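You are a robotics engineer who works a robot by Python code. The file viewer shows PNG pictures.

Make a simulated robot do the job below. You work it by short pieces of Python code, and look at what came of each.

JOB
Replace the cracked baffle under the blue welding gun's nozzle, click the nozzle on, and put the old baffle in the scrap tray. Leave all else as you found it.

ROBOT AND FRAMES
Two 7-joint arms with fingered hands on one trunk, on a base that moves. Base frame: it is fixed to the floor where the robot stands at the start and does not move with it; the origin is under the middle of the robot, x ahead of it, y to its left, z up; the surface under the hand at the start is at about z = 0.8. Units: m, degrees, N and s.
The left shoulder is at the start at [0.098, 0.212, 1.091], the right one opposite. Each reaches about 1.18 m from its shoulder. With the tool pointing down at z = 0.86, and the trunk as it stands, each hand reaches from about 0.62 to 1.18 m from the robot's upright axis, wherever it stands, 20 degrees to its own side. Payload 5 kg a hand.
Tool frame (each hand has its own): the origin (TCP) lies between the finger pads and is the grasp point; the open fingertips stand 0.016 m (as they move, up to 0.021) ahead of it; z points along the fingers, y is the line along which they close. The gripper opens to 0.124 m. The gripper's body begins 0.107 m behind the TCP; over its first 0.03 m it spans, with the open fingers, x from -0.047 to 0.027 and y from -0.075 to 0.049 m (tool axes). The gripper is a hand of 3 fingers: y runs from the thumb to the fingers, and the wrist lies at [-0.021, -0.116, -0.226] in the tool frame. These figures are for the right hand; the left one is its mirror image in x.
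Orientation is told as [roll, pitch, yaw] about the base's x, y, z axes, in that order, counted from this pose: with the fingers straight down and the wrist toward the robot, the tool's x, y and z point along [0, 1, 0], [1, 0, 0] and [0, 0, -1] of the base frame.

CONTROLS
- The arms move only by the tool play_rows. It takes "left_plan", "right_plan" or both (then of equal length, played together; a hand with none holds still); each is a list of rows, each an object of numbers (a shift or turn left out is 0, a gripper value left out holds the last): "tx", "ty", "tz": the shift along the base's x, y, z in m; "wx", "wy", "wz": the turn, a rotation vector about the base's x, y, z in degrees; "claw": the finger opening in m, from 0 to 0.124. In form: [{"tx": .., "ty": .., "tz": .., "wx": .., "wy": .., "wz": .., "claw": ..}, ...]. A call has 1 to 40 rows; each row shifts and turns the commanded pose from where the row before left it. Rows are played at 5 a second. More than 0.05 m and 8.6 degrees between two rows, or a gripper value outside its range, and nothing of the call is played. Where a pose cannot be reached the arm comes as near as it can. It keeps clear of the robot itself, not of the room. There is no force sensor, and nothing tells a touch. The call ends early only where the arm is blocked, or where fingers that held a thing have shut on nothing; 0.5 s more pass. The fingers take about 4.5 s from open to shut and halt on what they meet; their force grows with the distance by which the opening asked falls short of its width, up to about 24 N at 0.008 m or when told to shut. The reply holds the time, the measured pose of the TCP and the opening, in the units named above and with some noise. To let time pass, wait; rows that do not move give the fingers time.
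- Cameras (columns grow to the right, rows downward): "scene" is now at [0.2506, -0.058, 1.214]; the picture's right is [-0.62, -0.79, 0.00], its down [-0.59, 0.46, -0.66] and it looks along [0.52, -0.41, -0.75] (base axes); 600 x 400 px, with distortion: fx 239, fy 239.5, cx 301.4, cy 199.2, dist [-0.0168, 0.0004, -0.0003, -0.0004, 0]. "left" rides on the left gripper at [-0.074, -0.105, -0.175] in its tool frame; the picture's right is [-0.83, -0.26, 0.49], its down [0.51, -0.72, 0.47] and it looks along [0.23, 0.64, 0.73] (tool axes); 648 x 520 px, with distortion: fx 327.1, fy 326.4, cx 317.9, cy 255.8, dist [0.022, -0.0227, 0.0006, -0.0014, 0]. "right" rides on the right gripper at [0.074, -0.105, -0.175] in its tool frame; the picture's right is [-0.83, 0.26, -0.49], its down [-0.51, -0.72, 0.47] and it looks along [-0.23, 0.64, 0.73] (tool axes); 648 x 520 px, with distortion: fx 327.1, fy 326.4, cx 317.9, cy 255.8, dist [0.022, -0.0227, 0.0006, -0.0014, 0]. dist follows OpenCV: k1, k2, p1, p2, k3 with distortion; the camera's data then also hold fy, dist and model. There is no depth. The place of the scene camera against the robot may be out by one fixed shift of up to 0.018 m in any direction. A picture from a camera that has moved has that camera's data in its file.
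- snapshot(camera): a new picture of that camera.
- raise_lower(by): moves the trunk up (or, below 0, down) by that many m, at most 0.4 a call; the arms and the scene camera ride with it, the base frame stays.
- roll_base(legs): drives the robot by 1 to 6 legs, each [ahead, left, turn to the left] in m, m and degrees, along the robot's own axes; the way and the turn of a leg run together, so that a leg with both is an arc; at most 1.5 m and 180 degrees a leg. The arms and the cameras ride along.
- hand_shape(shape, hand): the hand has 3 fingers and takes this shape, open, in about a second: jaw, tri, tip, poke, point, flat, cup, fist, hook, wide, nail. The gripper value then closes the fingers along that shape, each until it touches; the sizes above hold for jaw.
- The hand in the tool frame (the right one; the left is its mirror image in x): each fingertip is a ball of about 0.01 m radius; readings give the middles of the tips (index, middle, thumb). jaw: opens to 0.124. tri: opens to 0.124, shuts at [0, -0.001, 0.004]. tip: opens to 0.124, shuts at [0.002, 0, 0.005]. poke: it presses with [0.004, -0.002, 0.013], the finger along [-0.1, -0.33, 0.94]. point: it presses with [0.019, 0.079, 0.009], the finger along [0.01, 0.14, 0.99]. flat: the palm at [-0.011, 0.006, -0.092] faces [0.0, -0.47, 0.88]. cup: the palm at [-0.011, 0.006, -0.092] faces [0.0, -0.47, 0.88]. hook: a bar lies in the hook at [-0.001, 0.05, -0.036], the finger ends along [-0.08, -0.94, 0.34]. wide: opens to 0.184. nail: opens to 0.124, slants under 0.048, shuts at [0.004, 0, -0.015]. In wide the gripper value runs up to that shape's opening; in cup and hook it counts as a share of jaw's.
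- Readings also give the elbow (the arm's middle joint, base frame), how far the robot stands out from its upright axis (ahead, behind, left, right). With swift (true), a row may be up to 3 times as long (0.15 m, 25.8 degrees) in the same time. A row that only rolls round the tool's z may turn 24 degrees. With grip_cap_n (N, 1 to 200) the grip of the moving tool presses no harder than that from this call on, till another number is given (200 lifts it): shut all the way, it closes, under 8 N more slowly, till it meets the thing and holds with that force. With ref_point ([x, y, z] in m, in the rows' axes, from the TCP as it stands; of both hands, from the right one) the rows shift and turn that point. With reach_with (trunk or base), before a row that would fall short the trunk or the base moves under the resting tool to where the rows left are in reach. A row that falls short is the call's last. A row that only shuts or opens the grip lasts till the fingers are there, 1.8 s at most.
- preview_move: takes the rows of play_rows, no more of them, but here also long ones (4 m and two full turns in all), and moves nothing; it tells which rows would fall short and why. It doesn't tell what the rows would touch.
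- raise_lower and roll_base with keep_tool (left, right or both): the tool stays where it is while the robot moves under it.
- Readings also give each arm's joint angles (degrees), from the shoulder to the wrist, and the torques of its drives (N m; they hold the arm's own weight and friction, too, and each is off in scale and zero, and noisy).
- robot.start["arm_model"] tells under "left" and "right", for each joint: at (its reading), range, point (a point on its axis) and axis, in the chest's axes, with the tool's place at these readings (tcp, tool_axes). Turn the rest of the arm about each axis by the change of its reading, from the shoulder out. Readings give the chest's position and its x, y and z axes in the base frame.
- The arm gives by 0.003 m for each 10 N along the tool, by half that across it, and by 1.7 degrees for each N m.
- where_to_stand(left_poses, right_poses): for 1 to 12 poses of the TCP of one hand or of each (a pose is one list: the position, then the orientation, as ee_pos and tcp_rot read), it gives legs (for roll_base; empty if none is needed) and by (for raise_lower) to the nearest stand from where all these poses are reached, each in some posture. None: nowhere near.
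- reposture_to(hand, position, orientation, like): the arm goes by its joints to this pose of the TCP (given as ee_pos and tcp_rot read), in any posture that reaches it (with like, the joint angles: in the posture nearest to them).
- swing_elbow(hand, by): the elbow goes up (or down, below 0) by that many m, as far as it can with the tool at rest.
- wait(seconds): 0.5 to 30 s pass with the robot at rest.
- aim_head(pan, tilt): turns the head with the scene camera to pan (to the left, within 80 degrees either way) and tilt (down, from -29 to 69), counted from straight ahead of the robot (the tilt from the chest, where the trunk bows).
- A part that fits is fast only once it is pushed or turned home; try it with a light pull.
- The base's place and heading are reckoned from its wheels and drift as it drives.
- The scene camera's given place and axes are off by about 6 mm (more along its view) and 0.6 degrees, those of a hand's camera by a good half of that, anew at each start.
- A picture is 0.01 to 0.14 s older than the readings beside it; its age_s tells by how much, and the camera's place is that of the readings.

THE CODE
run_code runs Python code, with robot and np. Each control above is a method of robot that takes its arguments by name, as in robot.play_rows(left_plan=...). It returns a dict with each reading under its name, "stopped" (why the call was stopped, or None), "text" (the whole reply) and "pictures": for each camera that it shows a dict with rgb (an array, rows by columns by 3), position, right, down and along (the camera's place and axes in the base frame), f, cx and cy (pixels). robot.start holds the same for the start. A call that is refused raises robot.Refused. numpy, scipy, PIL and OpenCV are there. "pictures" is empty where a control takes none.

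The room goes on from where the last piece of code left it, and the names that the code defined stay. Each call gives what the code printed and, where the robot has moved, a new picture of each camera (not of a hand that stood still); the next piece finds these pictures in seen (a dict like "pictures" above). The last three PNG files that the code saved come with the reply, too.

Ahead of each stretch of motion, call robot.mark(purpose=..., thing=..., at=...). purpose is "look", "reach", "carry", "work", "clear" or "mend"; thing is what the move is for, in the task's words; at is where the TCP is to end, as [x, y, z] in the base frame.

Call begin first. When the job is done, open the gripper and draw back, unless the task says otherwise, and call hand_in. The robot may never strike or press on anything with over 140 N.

Request:
begin()

```text
The code runs in /workdir/runs/start0.
clock: 0.0
left_ee_pos: [0.8316, 0.0206, 1.1631]
left_tcp_rot: [0.1, 0.0, 0.0]
left_gripper_width: 0.1235
left_shape: jaw
left_fingertips: [[-0.0087, 0.0712, 0.0041], [0.0162, 0.0704, 0.0044], [-0.0001, -0.0725, 0.0023]]
left_joint angles: [120.1, 14.8, -41.3, 89.0, 42.8, -115.2, 44.4]
left_joint torques: [37.72, 5.36, 17.51, 2.73, 0.26, 0.58, 0.02]
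left_elbow: [0.5675, 0.3107, 1.072]
right_ee_pos: [0.6308, -0.5734, 1.2111]
right_tcp_rot: [0.0, 0.0, 0.0]
right_gripper_width: 0.1235
right_shape: jaw
right_fingertips: [[0.0089, 0.0708, 0.0041], [-0.0159, 0.0725, 0.0047], [0.0, -0.0726, 0.0018]]
right_joint angles: [39.0, 106.7, 24.6, 96.9, 102.7, -78.2, 13.9]
right_joint torques: [17.79, 41.22, 23.34, -6.12, -0.41, 0.71, 0.18]
right_elbow: [0.1219, -0.6674, 1.2441]
trunk travel left (down, up): [-0.28, 0.283]
robot x, y, heading: [-0.0002, -0.0022, -0.0]
stands out: [0.928, 0.297, 0.402, 0.747]
chest position: [0.0826, -0.0003, 1.1034]
chest axes: [[0.8099, 0.0, -0.5865], [0.0, 1.0, 0.0], [0.5865, 0.0, 0.8099]]
head pan, tilt: [-38.0, 48.5]
at 0 s; pictures: scene, right, left
```

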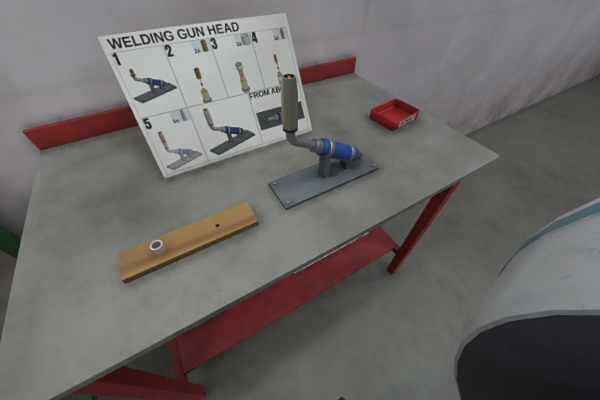

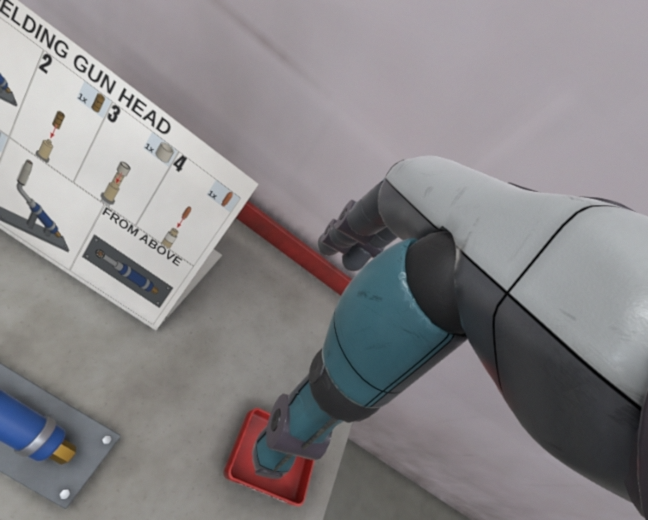

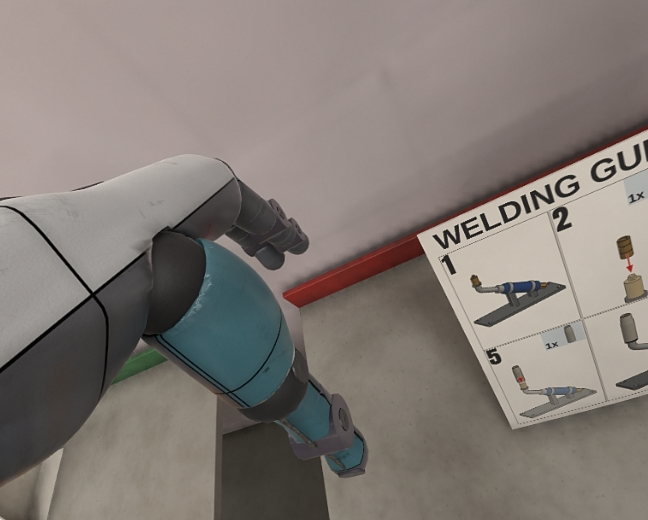

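```python
import cv2, json
from PIL import Image
print(robot.start.keys())
for k,v in robot.start.items():
    if k not in('pictures','text'): print(k, v)
P=robot.start['pictures']
for k,v in P.items(): print(k,{a:(b if a!='rgb' else b.shape) for a,b in v.items()})
def crop(p,box,s,name):
    im=p['rgb'] if isinstance(p,dict) else p
    x0,y0,x1,y1=box
    c=cv2.resize(np.ascontiguousarray(im[y0:y1,x0:x1]),None,fx=s,fy=s,interpolation=cv2.INTER_CUBIC)
    Image.fromarray(c).save(name)
crop(P['scene'],(90,0,330,190),5,'a.png')
crop(P['right'],(0,0,280,340),4,'b.png')
crop(P['left'],(410,120,648,440),4,'c.png')
```

```text
dict_keys(['stopped', 'text', 'clock', 'left_ee_pos', 'left_tcp_rot', 'left_gripper_width', 'left_shape', 'left_fingertips', 'left_joint angles', 'left_joint torques', 'left_elbow', 'right_ee_pos', 'right_tcp_rot', 'right_gripper_width', 'right_shape', 'right_fingertips', 'right_joint angles', 'right_joint torques', 'right_elbow', 'trunk travel left (down, up)', 'robot x, y, heading', 'stands out', 'chest position', 'chest axes', 'head pan, tilt', 'pictures', 'arm_model'])
stopped None
clock 0.0
left_ee_pos [0.8316, 0.0206, 1.1631]
left_tcp_rot [0.1, 0.0, 0.0]
left_gripper_width 0.1235
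left_shape jaw
left_fingertips [[-0.0087, 0.0712, 0.0041], [0.0162, 0.0704, 0.0044], [-0.0001, -0.0725, 0.0023]]
left_joint angles [120.1, 14.8, -41.3, 89.0, 42.8, -115.2, 44.4]
left_joint torques [37.72, 5.36, 17.51, 2.73, 0.26, 0.58, 0.02]
left_elbow [0.5675, 0.3107, 1.072]
right_ee_pos [0.6308, -0.5734, 1.2111]
right_tcp_rot [0.0, 0.0, 0.0]
right_gripper_width 0.1235
right_shape jaw
right_fingertips [[0.0089, 0.0708, 0.0041], [-0.0159, 0.0725, 0.0047], [0.0, -0.0726, 0.0018]]
right_joint angles [39.0, 106.7, 24.6, 96.9, 102.7, -78.2, 13.9]
right_joint torques [17.79, 41.22, 23.34, -6.12, -0.41, 0.71, 0.18]
right_elbow [0.1219, -0.6674, 1.2441]
trunk travel left (down, up) [-0.28, 0.283]
robot x, y, heading [-0.0002, -0.0022, -0.0]
stands out [0.928, 0.297, 0.402, 0.747]
chest position [0.0826, -0.0003, 1.1034]
chest axes [[0.8099, 0.0, -0.5865], [0.0, 1.0, 0.0], [0.5865, 0.0, 0.8099]]
head pan, tilt [-38.0, 48.5]
arm_model {'left': {'at': [120.12, 14.82, -41.29, 88.97, 42.79, -115.17, 44.41], 'range': [[-66.0, 170.0], [-23.0, 147.0], [-147.0, 147.0], [2.0, 144.0], [-164.0, 164.0], [-115.0, 115.0], [-172.0, 172.0]], 'point': [[0.02, 0.1279, 0.0], [0.02, 0.2117, 0.0], [0.14, 0.2484, 0.0696], [0.4117, 0.3112, 0.2585], [0.4113, 0.2313, 0.3805], [0.3464, 0.0411, 0.6036], [0.399, 0.0411, 0.5874]], 'axis': [[0.0, -1.0, 0.0], [-0.5019, 0.0, 0.8649], [-0.8362, -0.2558, -0.4852], [0.4974, -0.7264, -0.4743], [0.2161, 0.6332, -0.7432], [-0.2057, -0.7145, -0.6687], [-0.9558, -0.0001, 0.2942]], 'slides': [False, False, False, False, False, False, False], 'tcp': [0.5724, 0.0198, 0.4888], 'tool_axes': [[-0.0002, 1.0, -0.0002], [0.8101, 0.0003, 0.5863], [0.5863, -0.0001, -0.8101]]}, 'right': {'at': [38.99, 106.72, 24.65, 96.95, 102.71, -78.24, 13.91], 'range': [[-66.0, 170.0], [-23.0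, 147.0], [-147.0, 147.0], [2.0, 144.0], [-164.0, 164.0], [-115.0, 115.0], [-172.0, 172.0]], 'point': [[0.02, -0.128, 0.0], [0.02, -0.2117, 0.0], [-0.006, -0.3492, 0.0321], [-0.0503, -0.6656, 0.1387], [0.0122, -0.666, 0.2704], [0.1545, -0.5954, 0.5253], [0.207, -0.5955, 0.5091]], 'axis': [[0.0, -1.0, 0.0], [-0.7773, 0.0, -0.6292], [-0.181, -0.9577, 0.2237], [-0.8718, 0.2616, 0.4142], [0.4738, 0.235, 0.8487], [0.0702, -0.9708, 0.2296], [0.956, -0.0003, -0.2935]], 'slides': [False, False, False, False, False, False, False], 'tcp': [0.3806, -0.5742, 0.4106], 'tool_axes': [[0.0004, 1.0, 0.0002], [0.8097, -0.0005, 0.5868], [0.5868, -0.0001, -0.8097]]}}
scene {'position': array([ 0.2506, -0.058 ,  1.214 ]), 'right': array([-0.6155, -0.7881,  0.    ]), 'down': array([-0.5899,  0.4607, -0.6631]), 'along': array([ 0.5226, -0.4082, -0.7485]), 'f': 239.0, 'cx': 301.4, 'cy': 199.2, 'fy': 239.5, 'dist': array([-0.0168,  0.0004, -0.0003, -0.0004,  0.    ]), 'model': 'radial', 'age_s': 0.028, 'rgb': (400, 600, 3)}
right {'position': array([ 0.5261, -0.5003,  1.3874]), 'right': array([ 0.2615, -0.8308,  0.4913]), 'down': array([-0.7224, -0.506 , -0.4712]), 'along': array([ 0.64  , -0.2317, -0.7326]), 'f': 327.1, 'cx': 317.9, 'cy': 255.8, 'fy': 326.4, 'dist': array([ 0.022 , -0.0227,  0.0006, -0.0014,  0.    ]), 'model': 'radial', 'age_s': 0.047, 'rgb': (520, 648, 3)}
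left {'position': array([ 0.7264, -0.0542,  1.3367]), 'right': array([-0.2624, -0.8304, -0.4915]), 'down': array([-0.7224,  0.5067, -0.4706]), 'along': array([ 0.6398,  0.2315, -0.7328]), 'f': 327.1, 'cx': 317.9, 'cy': 255.8, 'fy': 326.4, 'dist': array([ 0.022 , -0.0227,  0.0006, -0.0014,  0.    ]), 'model': 'radial', 'age_s': 0.054, 'rgb': (520, 648, 3)}
at 0 s; pictures: a.png, b.png, c.png
```

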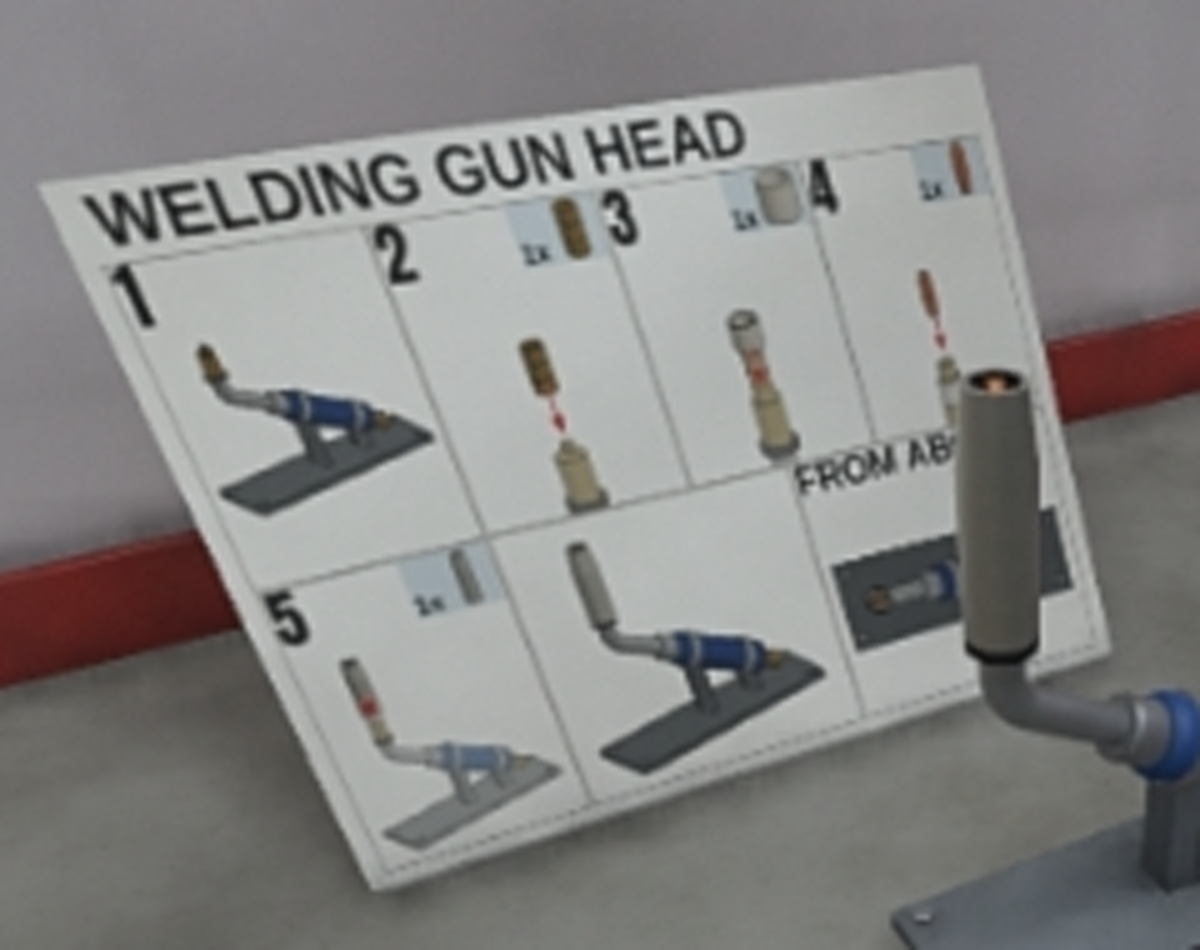

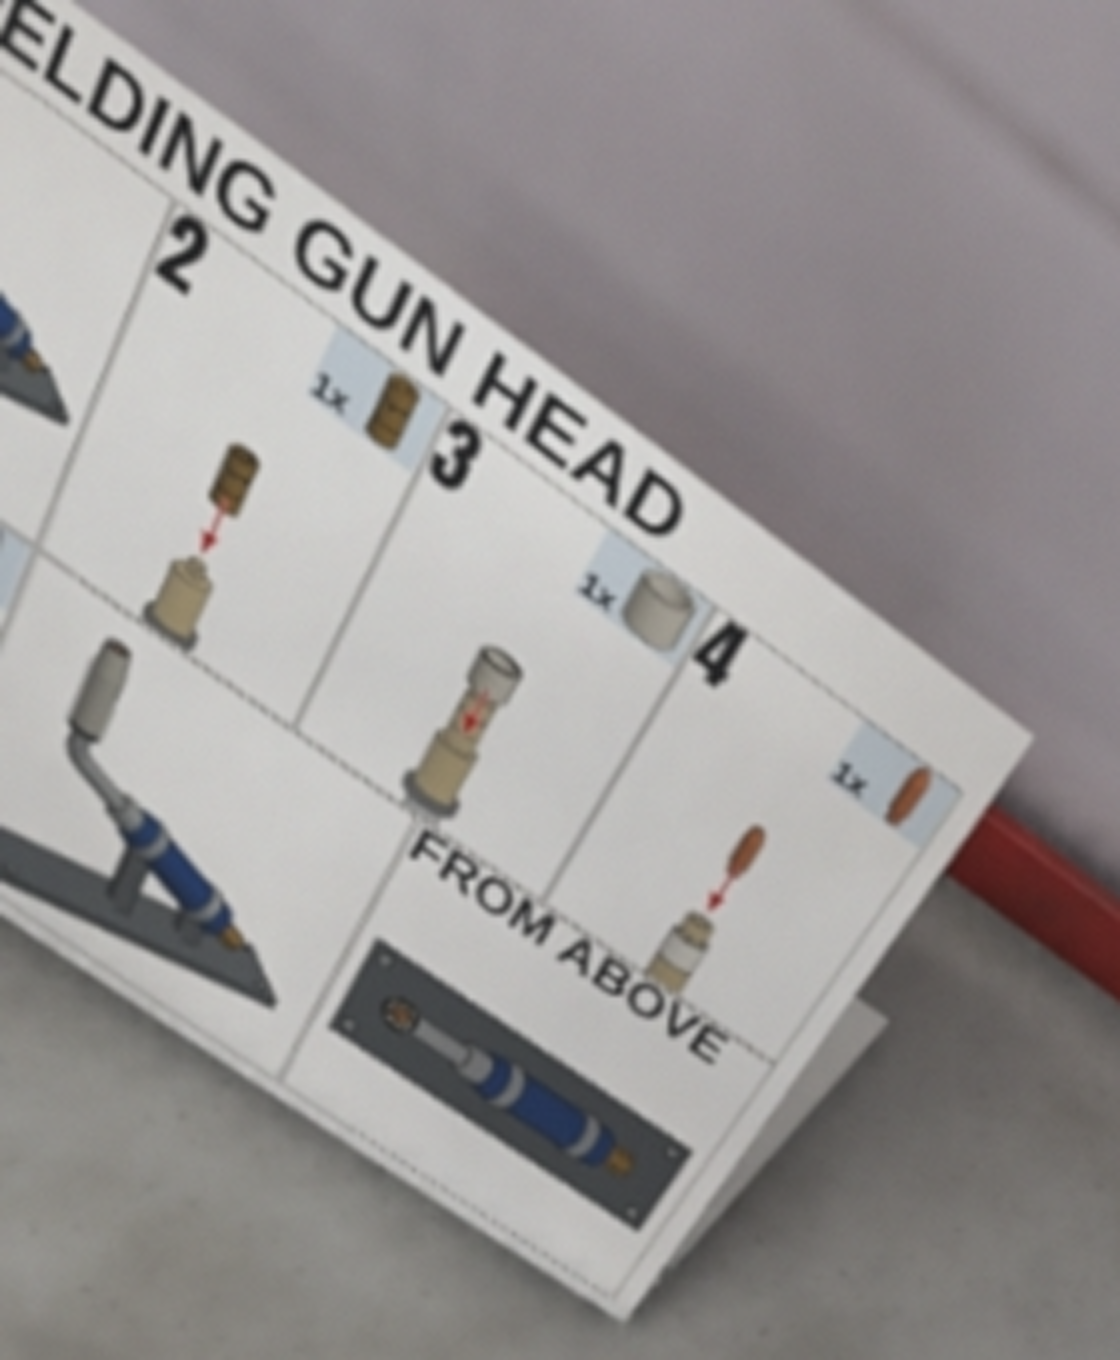

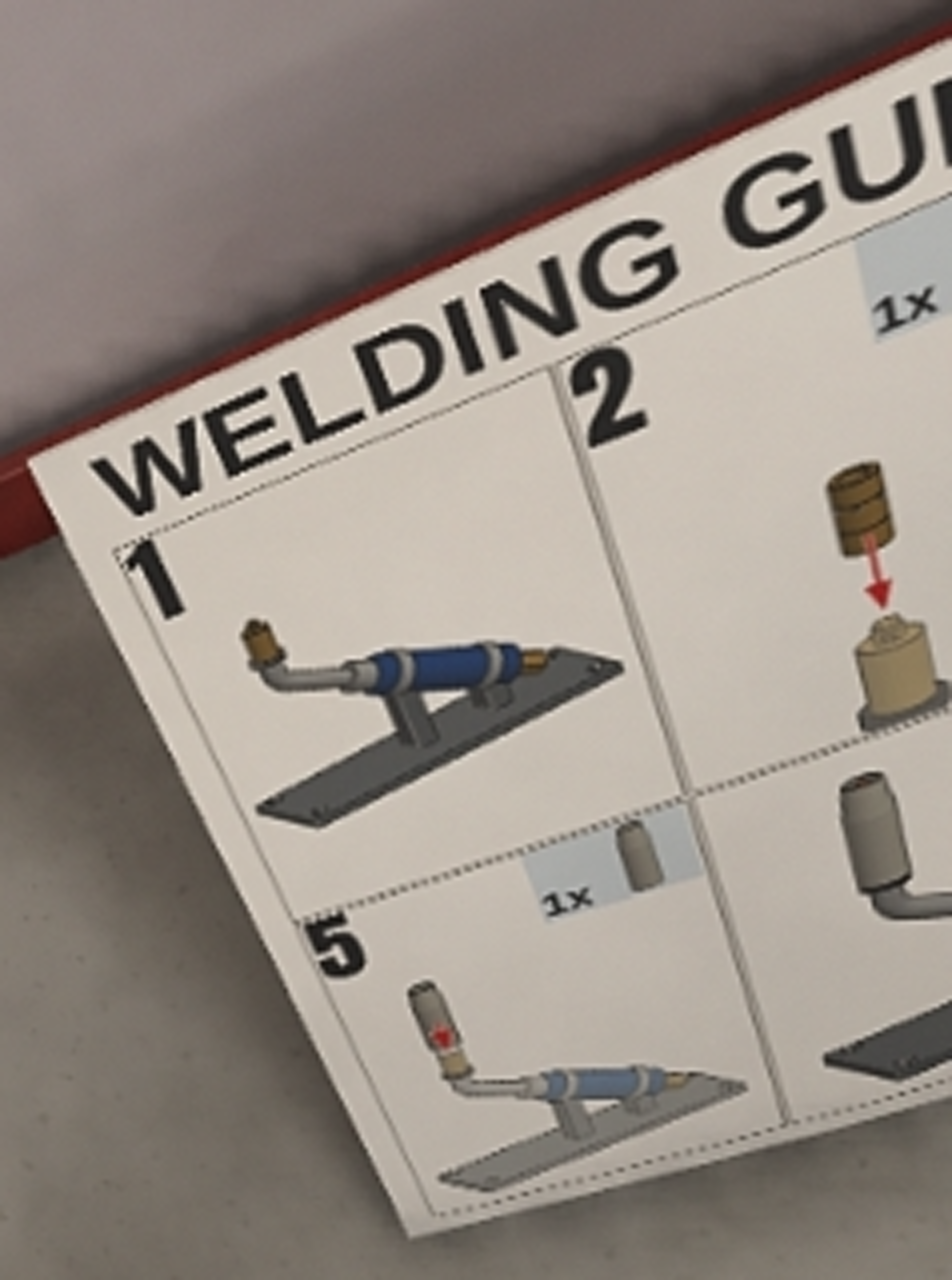

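```python
def snap(cam,n=6):
    acc=None
    for i in range(n):
        r=robot.snapshot(camera=cam)
        p=r['pictures'][cam]
        acc=p['rgb'].astype(float) if acc is None else acc+p['rgb']
    q=dict(p); q['rgb']=np.clip(acc/n+0.5,0,255).astype(np.uint8); q['fl']=acc/n
    return q
S0=snap('scene')
print({a:b for a,b in S0.items() if a not in('rgb','fl')})
crop(S0,(250,60,430,220),6,'a.png')
crop(S0,(105,190,275,295),7,'b.png')
crop(S0,(0,0,600,400),2,'c.png')
```

```text
{'position': array([ 0.2506, -0.058 ,  1.214 ]), 'right': array([-0.6155, -0.7881,  0.    ]), 'down': array([-0.5899,  0.4607, -0.6631]), 'along': array([ 0.5226, -0.4082, -0.7485]), 'f': 239.0, 'cx': 301.4, 'cy': 199.2, 'fy': 239.5, 'dist': array([-0.0168,  0.0004, -0.0003, -0.0004,  0.    ]), 'model': 'radial', 'age_s': 0.028}
at 0 s; pictures: a.png, b.png, c.png
```

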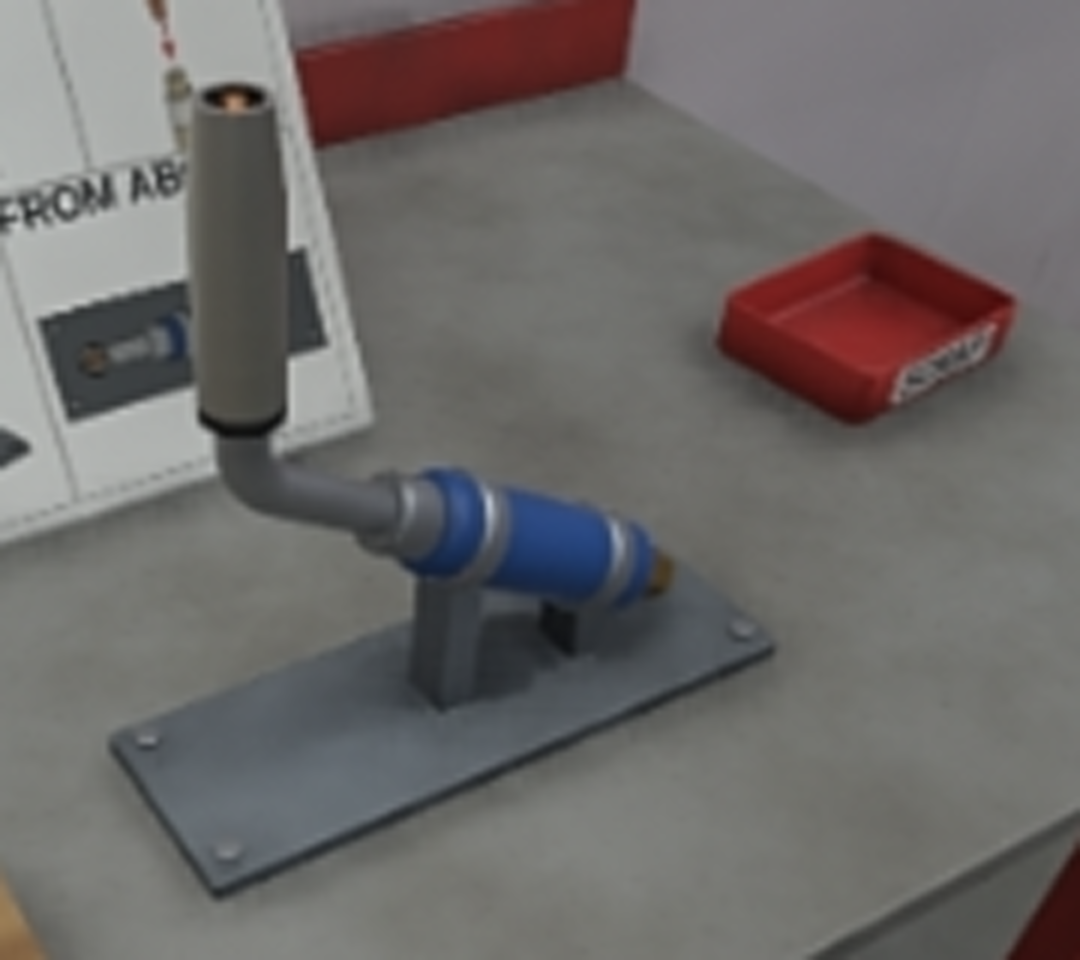

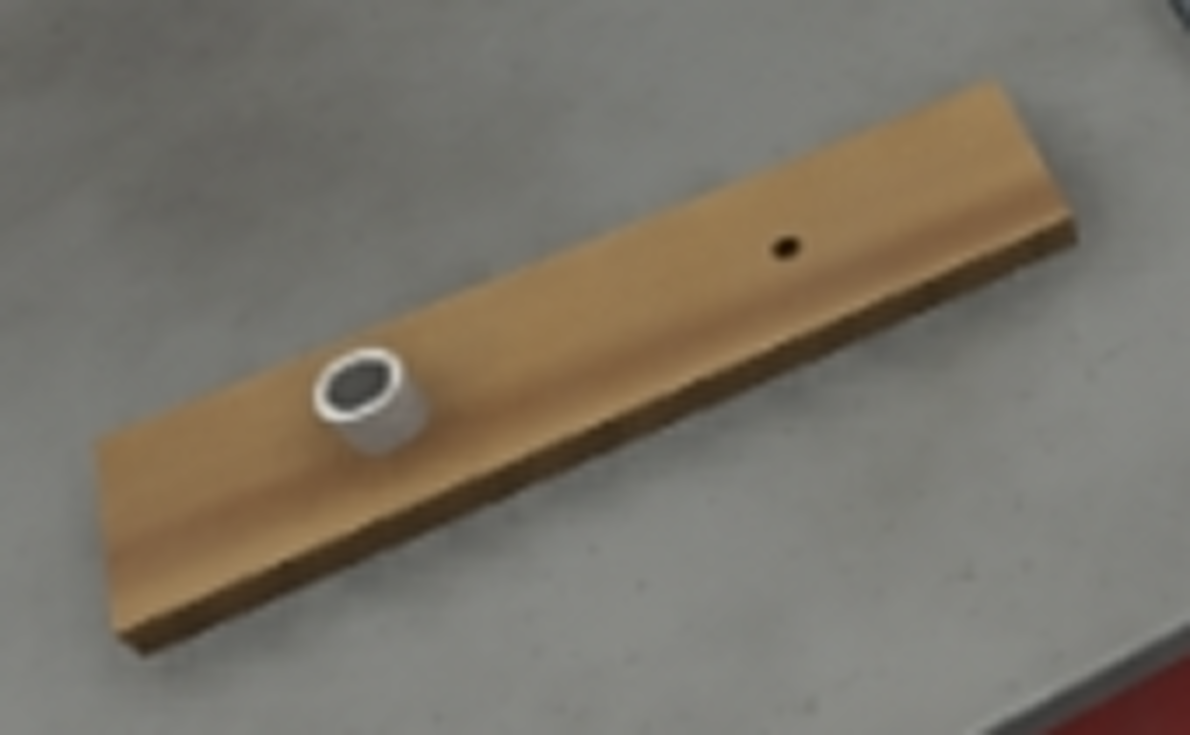

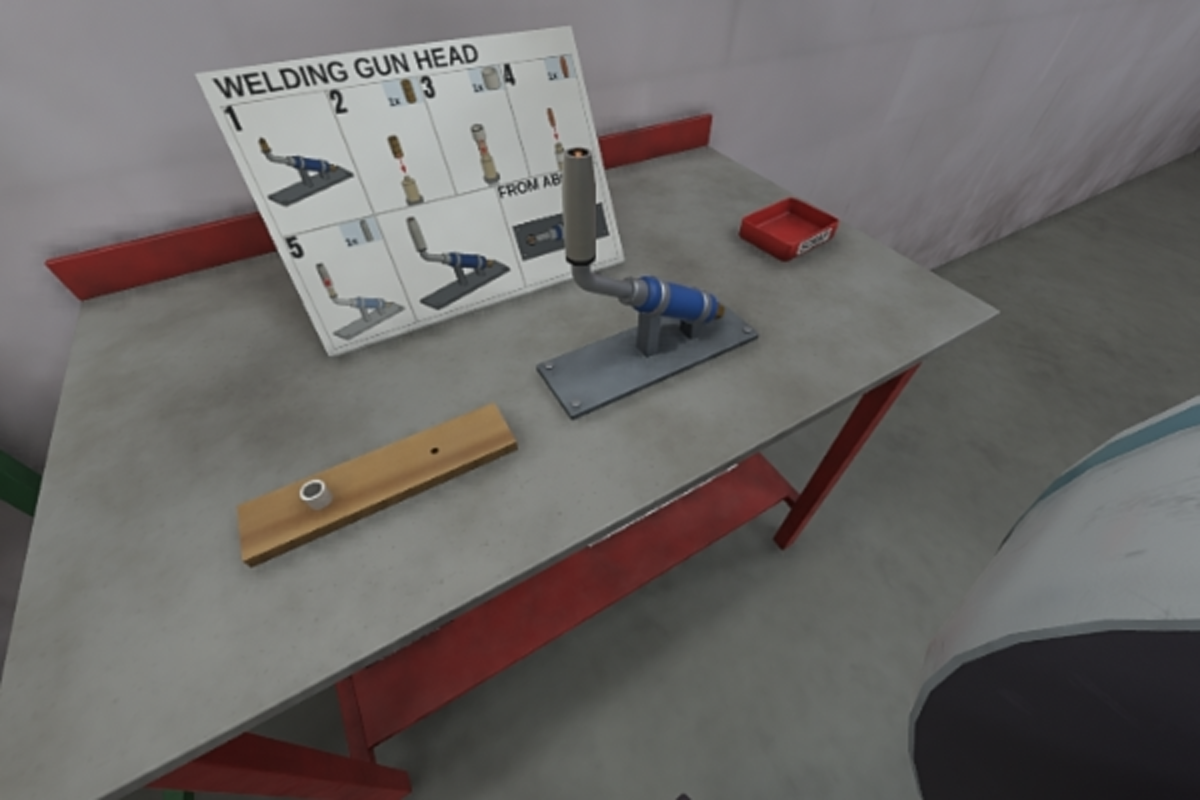

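```python
from scipy.spatial.transform import Rotation as Rot
from scipy.optimize import least_squares
np.set_printoptions(precision=4,suppress=True,linewidth=160)
def KD(p): return np.array([[p['f'],0,p['cx']],[0,p.get('fy',p['f']),p['cy']],[0,0,1.]]),np.array(p['dist'],float)
def Rc(p):
    M=np.array([p['right'],p['down'],p['along']]).T
    U,_,V=np.linalg.svd(M); return U@V
def ray(p,u,v):
    K,D=KD(p)
    n=cv2.undistortPoints(np.array([[[u,v]]],float),K,D)[0,0]
    d=Rc(p)@np.array([n[0],n[1],1]); return np.array(p['position']),d/np.linalg.norm(d)
def onz(p,u,v,z):
    o,d=ray(p,u,v); return o+d*(z-o[2])/d[2]
def proj(p,X):
    K,D=KD(p); X=np.atleast_2d(np.array(X,float))
    Xc=(X-np.array(p['position']))@Rc(p)
    return cv2.projectPoints(Xc,np.zeros(3),np.zeros(3),K,D)[0][:,0]
def tri(obs):
    A=np.zeros((3,3));b=np.zeros(3);rs=[]
    for p,u,v in obs:
        o,d=ray(p,u,v);M=np.eye(3)-np.outer(d,d);A+=M;b+=M@o;rs.append((o,M))
    X=np.linalg.solve(A,b);return X,[round(float(np.linalg.norm(M@(X-o))),4) for o,M in rs]
def cp(box,s,x,y): return (box[0]+(x+.5)/s-.5, box[1]+(y+.5)/s-.5)
R0=snap('right');L0=snap('left')
crop(R0,(0,340,340,520),4,'a.png')
bs=(250,60,430,220)
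print('bolt near right',tri([(S0,*cp(bs,6,742,628)),(R0,65,494)]))
print('poster BR',tri([(S0,*cp(bs,6,373,424)),(R0,156,330)]))
print('poster TR',tri([(S0,*cp((90,0),5,978,66)),(R0,258,184)]))
print('poster TL',tri([(S0,*cp((90,0),5,39,184)),(L0,*cp((410,120),4,27,460))]))
print('poster BL',tri([(S0,*cp((90,0),5,374,890)),(L0,*cp((410,120),4,410,1238))]))
for n,(u,v) in dict(tabFR=(499,156),tabBR=(354,73),tabBL=(41,149),tabF=(52,399),tabL=(0,345)).items(): print(n,onz(S0,u,v,.8))
for q in [(112,742),(220,890),(775,645)]: print('plate',onz(S0,*cp(bs,6,*q),.806))
for q in [(97,443),(115,630),(1073,210),(995,78),(786,247),(385,420)]: print('board',onz(S0,*cp((105,190),7,*q),.815))
for q in [(727,300),(872,233),(1017,300),(870,378)]: print('tray',onz(S0,*cp(bs,6,*q),.825))
for z in np.arange(.88,1.1,.02): print(z,onz(S0,*cp(bs,6,235,99),z),onz(S0,*cp(bs,6,242,412),z))
```

```text
bolt near right (array([ 0.4963, -0.4819,  0.8293]), [0.0052, 0.0052])
poster BR (array([ 0.713 , -0.4643,  0.822 ]), [0.0055, 0.0055])
poster TR (array([ 0.8557, -0.484 ,  1.0769]), [0.0045, 0.0045])
poster TL (array([ 0.9068, -0.0731,  1.0844]), [0.0037, 0.0037])
poster BL (array([ 0.7671, -0.0535,  0.8319]), [0.0022, 0.0022])
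tabFR [ 0.3262 -0.8184  0.8   ]
tabBR [ 0.9788 -0.9195  0.8   ]
tabBL [1.1594 0.1938 0.8   ]
tabF [0.4629 0.2042 0.8   ]
tabL [0.5889 0.2646 0.8   ]
plate [ 0.6256 -0.2489  0.806 ]
plate [ 0.5358 -0.2383  0.806 ]
plate [ 0.4995 -0.5071  0.806 ]
board [0.6346 0.0777 0.815 ]
board [0.5751 0.0853 0.815 ]
board [ 0.5404 -0.1697  0.815 ]
board [ 0.6003 -0.1772  0.815 ]
board [ 0.5803 -0.0966  0.815 ]
board [0.594  0.0138 0.815 ]
tray [ 0.6905 -0.6895  0.825 ]
tray [ 0.6911 -0.8173  0.825 ]
tray [ 0.5934 -0.8164  0.825 ]
tray [ 0.5928 -0.6863  0.825 ]
0.88 [ 0.9574 -0.5547  0.88  ] [ 0.6907 -0.3648  0.88  ]
0.9 [ 0.9151 -0.525   0.9   ] [ 0.6644 -0.3465  0.9   ]
0.92 [ 0.8728 -0.4952  0.92  ] [ 0.638  -0.3281  0.92  ]
0.9400000000000001 [ 0.8304 -0.4655  0.94  ] [ 0.6117 -0.3097  0.94  ]
0.9600000000000001 [ 0.7881 -0.4357  0.96  ] [ 0.5853 -0.2913  0.96  ]
0.9800000000000001 [ 0.7458 -0.406   0.98  ] [ 0.559 -0.273  0.98 ]
1.0 [ 0.7035 -0.3762  1.    ] [ 0.5326 -0.2546  1.    ]
1.02 [ 0.6611 -0.3465  1.02  ] [ 0.5062 -0.2362  1.02  ]
1.04 [ 0.6188 -0.3168  1.04  ] [ 0.4799 -0.2178  1.04  ]
1.06 [ 0.5765 -0.287   1.06  ] [ 0.4535 -0.1995  1.06  ]
1.08 [ 0.5342 -0.2573  1.08  ] [ 0.4272 -0.1811  1.08  ]
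1.1 [ 0.4918 -0.2275  1.1   ] [ 0.4008 -0.1627  1.1   ]
at 0 s; pictures: a.png
```

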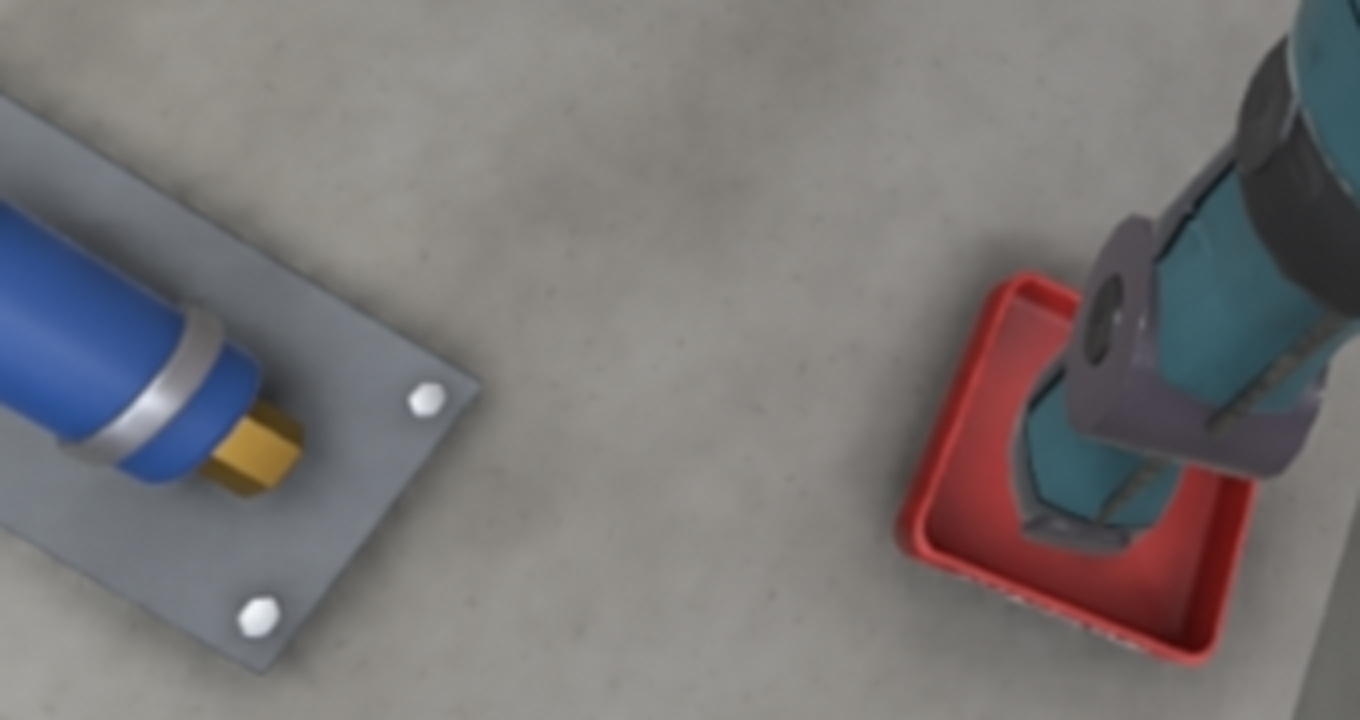

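```python
R_DOWN=np.array([[0,1,0],[1,0,0],[0,0,-1.]]).T
def rpy2R(rpy): return Rot.from_euler('xyz',rpy,degrees=True).as_matrix()@R_DOWN
def R2rpy(R): return Rot.from_matrix(R@R_DOWN.T).as_euler('xyz',degrees=True)
AM=robot.start['arm_model']
ST=dict(robot.start)
def fk(hand,q,st=None):
    st=st or ST
    m=AM[hand]; R=np.eye(3); t=np.zeros(3); pts=[]
    for i in range(7):
        a=np.array(m['axis'][i]);a/=np.linalg.norm(a);p=np.array(m['point'][i])
        pts.append(R@p+t)
        Ri=Rot.from_rotvec(a*np.radians(q[i]-m['at'][i])).as_matrix()
        t=R@(p-Ri@p)+t; R=R@Ri
    C=np.array(st['chest axes']).T; c=np.array(st['chest position'])
    return C@(R@np.array(m['tcp'])+t)+c, C@R@np.array(m['tool_axes']).T, np.array(pts)@C.T+c
for h in('left','right'):
    p,R,pts=fk(h,ST[h+'_joint angles']);print(p,R2rpy(R));print(pts)
def row_to(hand,pos,R,st=None,frm=None):
    st=st or ST
    p0,R0_=frm if frm else (np.array(st[hand+'_ee_pos']),rpy2R(st[hand+'_tcp_rot']))
    d=np.array(pos)-p0; w=Rot.from_matrix(R@R0_.T).as_rotvec(degrees=True)
    return dict(tx=float(d[0]),ty=float(d[1]),tz=float(d[2]),wx=float(w[0]),wy=float(w[1]),wz=float(w[2]))
def prev(hand,poses):
    rows=[];frm=None
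    for pos,R in poses:
        rows.append(row_to(hand,pos,R,frm=frm));frm=(np.array(pos),R)
    try: return robot.preview_move(**{hand+'_plan':rows})['text']
    except robot.Refused as e: return 'REF '+str(e)
G=np.array([.565,-.28])
for yaw in(0,-30,-60,-90):
    R=rpy2R([0,0,yaw])
    print('L',yaw,prev('left',[([*G,1.16],R),([*G,1.02],R),([*G,1.15],R)]))
for yaw in(0,30,60,90):
    R=rpy2R([0,0,yaw])
    print('R',yaw,prev('right',[([*G,1.12],R),([*G,1.0],R),([*G,1.11],R),([.59,.014,1.05],R),([.59,.014,.85],R)]))
```

```text
[0.8326 0.0192 1.1633] [ 0.0274  0.0445 -0.0272]
[[0.0988 0.1276 1.0917]
 [0.0988 0.2114 1.0917]
 [0.2368 0.2481 1.0776]
 [0.5677 0.3107 1.0711]
 [0.6388 0.2308 1.1702]
 [0.717  0.0405 1.3889]
 [0.7501 0.0405 1.3449]]
[ 0.6319 -0.575   1.2125] [ 0.0318 -0.037  -0.0729]
[[ 0.0988 -0.1283  1.0917]
 [ 0.0988 -0.212   1.0917]
 [ 0.0966 -0.3495  1.1329]
 [ 0.1232 -0.666   1.2451]
 [ 0.2511 -0.6665  1.315 ]
 [ 0.516  -0.5963  1.4379]
 [ 0.549  -0.5964  1.394 ]]
L 0 every row is in reach
left fingertips at the last pose, as now bent (base frame): [[0.636, -0.29, 1.146], [0.636, -0.265, 1.145], [0.493, -0.281, 1.148]]
L -30 every row is in reach
left fingertips at the last pose, as now bent (base frame): [[0.622, -0.324, 1.146], [0.635, -0.302, 1.145], [0.503, -0.245, 1.148]]
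L -60 every row is in reach
left fingertips at the last pose, as now bent (base frame): [[0.593, -0.347, 1.146], [0.615, -0.334, 1.145], [0.529, -0.218, 1.148]]
L -90 every row is in reach
left fingertips at the last pose, as now bent (base frame): [[0.556, -0.352, 1.146], [0.581, -0.352, 1.145], [0.565, -0.209, 1.148]]
R 0 every row is in reach
right fingertips at the last pose, as now bent (base frame): [[0.661, 0.022, 0.847], [0.662, -0.003, 0.846], [0.518, 0.013, 0.849]]
R 30 every row is in reach
right fingertips at the last pose, as now bent (base frame): [[0.647, 0.057, 0.847], [0.66, 0.035, 0.846], [0.528, -0.023, 0.849]]
R 60 every row is in reach
right fingertips at the last pose, as now bent (base frame): [[0.618, 0.079, 0.847], [0.64, 0.068, 0.846], [0.554, -0.049, 0.849]]
R 90 every row is in reach
right fingertips at the last pose, as now bent (base frame): [[0.581, 0.084, 0.847], [0.606, 0.085, 0.846], [0.59, -0.059, 0.849]]
at 0 s; pictures: scene
```

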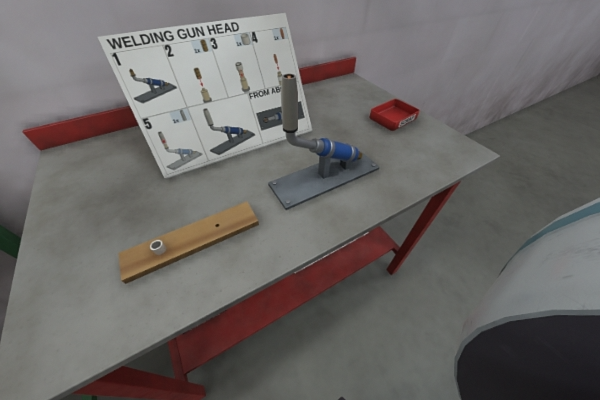

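```python
br=(0,340); bp=(90,0); bl=(410,120)
OBS={
 'boltNR':[(S0,'scene',cp(bs,6,742,627)),(R0,'right',cp(br,4,259,617))],
 'plateNR':[(S0,'scene',cp(bs,6,775,643)),(R0,'right',cp(br,4,262,673))],
 'pBR':[(S0,'scene',cp(bs,6,374,424)),(R0,'right',cp((0,0),4,625,1322))],
 'pTR':[(S0,'scene',cp(bp,5,978,65)),(R0,'right',cp((0,0),4,1033,737))],
 'pTL':[(S0,'scene',cp(bp,5,38,184)),(L0,'left',cp(bl,4,27,460))],
 'pBL':[(S0,'scene',cp(bp,5,374,890)),(L0,'left',cp(bl,4,410,1238))],
 'faTL':[(S0,'scene',cp(bs,6,38,321)),(R0,'right',cp((0,0),4,377,939))],
 'faBL':[(S0,'scene',cp(bs,6,71,421)),(R0,'right',cp((0,0),4,329,1027))],
 'faTR':[(S0,'scene',cp(bs,6,306,248)),(R0,'right',cp((0,0),4,693,1151))],
 'faBR':[(S0,'scene',cp(bs,6,327,344)),(R0,'right',cp((0,0),4,640,1232))],
 'x12':[(S0,'scene',cp(bp,5,486,537)),(R0,'right',cp((0,0),4,36,548)),(L0,'left',cp(bl,4,688,798))],
 'arrow2':[(S0,'scene',cp(bp,5,559,421)),(R0,'right',cp((0,0),4,208,541)),(L0,'left',cp(bl,4,880,594))],
 'part2':[(S0,'scene',cp(bp,5,538,367)),(R0,'right',cp((0,0),4,235,480)),(L0,'left',cp(bl,4,861,509))],
 'tabBL':[(S0,'scene',(40.5,149.5)),(L0,'left',(298.5,306.5))],
}
def adj(p,cam,prm):
    # prm: 6 numbers; shift and turn in the camera's own axes
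    q=dict(p); R=Rc(p); q['position']=np.array(p['position'])+R@prm[:3]
    R2=R@Rot.from_rotvec(prm[3:]).as_matrix(); q['right'],q['down'],q['along']=R2.T; return q
cams=['scene','right','left']
def ba(OBS):
    names=list(OBS)
    X0=np.concatenate([tri([(p,*uv) for p,c,uv in OBS[n]])[0] for n in names])
    sig=np.concatenate([[.01]*3,[np.radians(.4)]*3]+[[.002]*3,[np.radians(.22)]*3]*2)
    def f(x):
        r=[x[:18]/sig]
        for i,n in enumerate(names):
            X=x[18+3*i:21+3*i]
            for p,c,uv in OBS[n]:
                k=cams.index(c); r.append((proj(adj(p,c,x[6*k:6*k+6]),X)[0]-uv)/.4)
        return np.concatenate(r)
    s=least_squares(f,np.concatenate([np.zeros(18),X0]),x_scale=.01)
    cov=np.linalg.inv(s.jac.T@s.jac); sd=np.sqrt(np.diag(cov))
    for k,c in enumerate(cams): print(c,s.x[6*k:6*k+3],np.degrees(s.x[6*k+3:6*k+6]),sd[6*k:6*k+3])
    for i,n in enumerate(names): print(n,s.x[18+3*i:21+3*i],sd[18+3*i:21+3*i])
    print('rms',np.sqrt(np.mean(s.fun[18:]**2))*.4)
    return {c:s.x[6*k:6*k+6] for k,c in enumerate(cams)}
CAL=ba(OBS)
Sc=adj(S0,'scene',CAL['scene']);print(Sc['position'])
```

```text
scene [ 0.0051  0.0125 -0.0018] [-0.1172  0.0398 -0.4624] [0.0032 0.0048 0.0026]
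right [ 0.0001 -0.0009 -0.0002] [ 0.1241 -0.0403  0.1329] [0.0018 0.0018 0.0017]
left [ 0.0006 -0.      0.    ] [0.0532 0.0776 0.0583] [0.0019 0.0017 0.0018]
boltNR [ 0.4928 -0.4818  0.818 ] [0.0023 0.0025 0.0046]
plateNR [ 0.4806 -0.4908  0.8128] [0.0024 0.0026 0.0046]
pBR [ 0.7146 -0.465   0.8082] [0.0024 0.0026 0.0048]
pTR [ 0.8619 -0.4851  1.0684] [0.0031 0.0023 0.0032]
pTL [ 0.9167 -0.0712  1.0699] [0.003  0.0021 0.003 ]
pBL [ 0.7685 -0.0519  0.8112] [0.0025 0.0025 0.0047]
faTL [ 0.776  -0.3205  0.8844] [0.0024 0.0021 0.0041]
faBL [ 0.7533 -0.3179  0.847 ] [0.0024 0.0021 0.0044]
faTR [ 0.7582 -0.4552  0.8846] [0.0024 0.0024 0.0042]
faBR [ 0.7363 -0.4527  0.8456] [0.0024 0.0024 0.0045]
x12 [ 0.8224 -0.1683  0.9301] [0.0025 0.002  0.0038]
arrow2 [ 0.8362 -0.2205  0.9651] [0.0025 0.002  0.0034]
part2 [ 0.8484 -0.2222  0.9859] [0.0025 0.0019 0.0033]
tabBL [1.0951 0.1879 0.8094] [0.0059 0.0047 0.006 ]
rms 0.08813887842038193
[ 0.2392 -0.0555  1.2071]
at 0 s; pictures: none, as the robot has not moved
```

```python
zp=.8128
A,B,C=[onz(Sc,*cp(bs,6,*q),zp) for q in [(110,738),(219,888),(775,643)]]
print(A,B,C,np.linalg.norm(A-B),np.linalg.norm(C-B))
u=(C-B)/np.linalg.norm(C-B); n=np.array([-u[1],u[0],0]); mid=(A+B)/2
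def onplane(p,uv,X,n):
    o,d=ray(p,*uv); return o+d*((X-o)@n)/(d@n)
T=onplane(Sc,cp(bs,6,235,99),mid,n);Bo=onplane(Sc,cp(bs,6,242,410),mid,n)
print(T,Bo)
for X,w in((T,81/6),(Bo,88/6),((T+Bo)/2,99/6)): print(w/239*((X-Sc['position'])@Sc['along']))
for q in [(97,443),(115,630),(1073,210),(995,78),(786,247),(385,420)]: print('board',onz(Sc,*cp((105,190),7,*q),.822))
print('board low',onz(Sc,*cp((105,190),7,142,657),.807),onz(Sc,*cp((105,190),7,1077,242),.807))
for z in(.835,.84,.845): print(onz(Sc,*cp((105,190),7,359,385),z))
for q in [(727,300),(872,233),(1017,300),(870,378)]: print('tray',onz(Sc,*cp(bs,6,*q),.835))
def handcam(hand,pos,R):
    s=1 if hand=='right' else -1
    q=dict(f=327.1,fy=326.4,cx=317.9,cy=255.8,dist=R0['dist'])
    p0=(R0 if hand=='right' else L0); Rt=rpy2R(robot.start[hand+'_tcp_rot']); t=np.array(robot.start[hand+'_ee_pos'])
    q['position']=np.array(pos)+R@np.array([.074*s,-.105,-.175])
    q['right'],q['down'],q['along']=(R@Rt.T@Rc(p0)).T
    return q
for yaw in(0,-30,-45,-60,-90):
  for z in (1.16,1.12,1.03):
    c=handcam('left',[T[0],T[1],z],rpy2R([0,0,yaw])); print(yaw,z,c['position'],proj(c,[T,Bo]).ravel())
```

```text
[ 0.6017 -0.2393  0.8128] [ 0.5141 -0.2294  0.8128] [ 0.481  -0.4907  0.8128] 0.08811741920996051 0.26333553968056994
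[ 0.5528 -0.2744  1.0582] [ 0.5529 -0.2733  0.9687]
0.020576458642108768
0.02645034842682413
0.027452823493599485
board [0.6047 0.0754 0.822 ]
board [0.5479 0.0824 0.822 ]
board [ 0.5166 -0.1627  0.822 ]
board [ 0.5741 -0.1695  0.822 ]
board [ 0.5543 -0.0922  0.822 ]
board [0.5666 0.0139 0.822 ]
board low [0.5485 0.084  0.807 ] [ 0.5167 -0.1619  0.807 ]
[0.5698 0.0139 0.835 ]
[0.5654 0.0129 0.84  ]
[0.5609 0.012  0.845 ]
tray [ 0.6611 -0.6581  0.835 ]
tray [ 0.6629 -0.7811  0.835 ]
tray [ 0.5698 -0.7817  0.835 ]
tray [ 0.5681 -0.6564  0.835 ]
0 1.16 [ 0.4478 -0.3484  1.335 ] [371.0201 360.7484 401.038  380.7676]
0 1.12 [ 0.4478 -0.3484  1.295 ] [352.1451 348.6988 388.6977 372.9564]
0 1.03 [ 0.4478 -0.3484  1.205 ] [288.6611 308.2781 350.7175 348.9348]
-30 1.16 [ 0.4249 -0.2859  1.335 ] [371.0201 360.7484 401.3026 381.2084]
-30 1.12 [ 0.4249 -0.2859  1.295 ] [352.1451 348.6988 388.9728 373.4284]
-30 1.03 [ 0.4249 -0.2859  1.205 ] [288.6611 308.2781 351.0106 349.4938]
-45 1.16 [ 0.4262 -0.2524  1.335 ] [371.0201 360.7484 401.5036 381.3628]
-45 1.12 [ 0.4262 -0.2524  1.295 ] [352.1451 348.6988 389.1851 373.5924]
-45 1.03 [ 0.4262 -0.2524  1.205 ] [288.6611 308.2781 351.2507 349.6828]
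-60 1.16 [ 0.4362 -0.2204  1.335 ] [371.0201 360.7484 401.7331 381.4579]
-60 1.12 [ 0.4362 -0.2204  1.295 ] [352.1451 348.6988 389.4292 373.6922]
-60 1.03 [ 0.4362 -0.2204  1.205 ] [288.6611 308.2781 351.533  349.7926]
-90 1.16 [ 0.4788 -0.1694  1.335 ] [371.0201 360.7484 402.2143 381.4487]
-90 1.12 [ 0.4788 -0.1694  1.295 ] [352.1451 348.6988 389.9448 373.6763]
-90 1.03 [ 0.4788 -0.1694  1.205 ] [288.6611 308.2781 352.145  349.7498]
at 0 s; pictures: none, as the robot has not moved
```

```python
G=np.array([.553,-.274])
def ik(hand,pos,R,q0,wm=1e-3):
    rg=np.array(AM[hand]['range']);mid=rg.mean(1);half=(rg[:,1]-rg[:,0])/2
    def f(q):
        p,Rq,_=fk(hand,q)
        return np.concatenate([(p-pos)*10,Rot.from_matrix(Rq@R.T).as_rotvec()*3,wm*30*((q-mid)/half)**4])
    s=least_squares(f,np.clip(q0,rg[:,0]+.1,rg[:,1]-.1),bounds=(rg[:,0],rg[:,1]))
    return s.x,np.linalg.norm(s.fun[:6])
for yaw in(0,-20,-40,-60):
    for z in(1.02,1.15):
        q,e=ik('left',np.array([*G,z]),rpy2R([0,0,yaw]),np.array(ST['left_joint angles']))
        print('L',yaw,z,q.round(0),round(e,3),fk('left',q)[2][3].round(2))
for yaw in(30,45,60,75):
    for P_ in([*G,1.0],[*G,1.1],[.566,.013,.84]):
        q,e=ik('right',np.array(P_),rpy2R([0,0,yaw]),np.array(ST['right_joint angles']))
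        print('R',yaw,P_[2],q.round(0),round(e,3),fk('right',q)[2][3].round(2))
```

```text
L 0 1.02 [149.   0. -89. 109.  77. -95. 108.] 0.0 [0.54 0.18 1.28]
L 0 1.15 [ 156.    1.  -81.  101.   85. -100.   99.] 0.0 [0.51 0.18 1.34]
L -20 1.02 [143.   5. -85. 112.  71. -89.  89.] 0.0 [0.56 0.22 1.24]
L -20 1.15 [150.   4. -76. 104.  81. -94.  81.] 0.0 [0.53 0.21 1.3 ]
L -40 1.02 [136.   8. -80. 113.  70. -82.  67.] 0.0 [0.57 0.25 1.18]
L -40 1.15 [144.   7. -71. 105.  81. -87.  61.] 0.0 [0.55 0.24 1.25]
L -60 1.02 [131.  10. -75. 111.  75. -75.  43.] 0.0 [0.57 0.26 1.14]
L -60 1.15 [139.   8. -67. 103.  86. -81.  39.] 0.0 [0.56 0.25 1.21]
R 30 1.0 [ 16. 102.  36. 136.  94. -59.  26.] 0.0 [ 0.17 -0.68  1.19]
R 30 1.1 [ 17. 105.  48. 130. 105. -67.  23.] 0.0 [ 0.17 -0.67  1.22]
R 30 0.84 [-40. 140.  72. 137.  53. -64.  79.] 0.001 [ 0.48 -0.49  1.17]
R 45 1.0 [  5.  99.  47. 132. 104. -59.   5.] 0.0 [ 0.17 -0.68  1.17]
R 45 1.1 [  4. 103.  60. 126. 113. -68.   5.] 0.0 [ 0.19 -0.67  1.2 ]
R 45 0.84 [-39. 137.  69. 135.  58. -52.  60.] 0.0 [ 0.46 -0.51  1.18]
R 60 1.0 [ -4. 100.  55. 128. 115. -61. -15.] 0.0 [ 0.19 -0.68  1.16]
R 60 1.1 [ -5. 103.  67. 122. 122. -70. -13.] 0.0 [ 0.2  -0.67  1.19]
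R 60 0.84 [-38. 136.  68. 132.  70. -43.  38.] 0.0 [ 0.46 -0.52  1.18]
R 75 1.0 [-12. 102.  62. 124. 124. -65. -34.] 0.0 [ 0.21 -0.67  1.17]
R 75 1.1 [-11. 105.  73. 118. 130. -74. -30.] 0.0 [ 0.22 -0.66  1.19]
R 75 0.84 [-38. 136.  68. 128.  87. -38.  10.] 0.0 [ 0.46 -0.52  1.18]
at 0 s; pictures: none, as the robot has not moved
```

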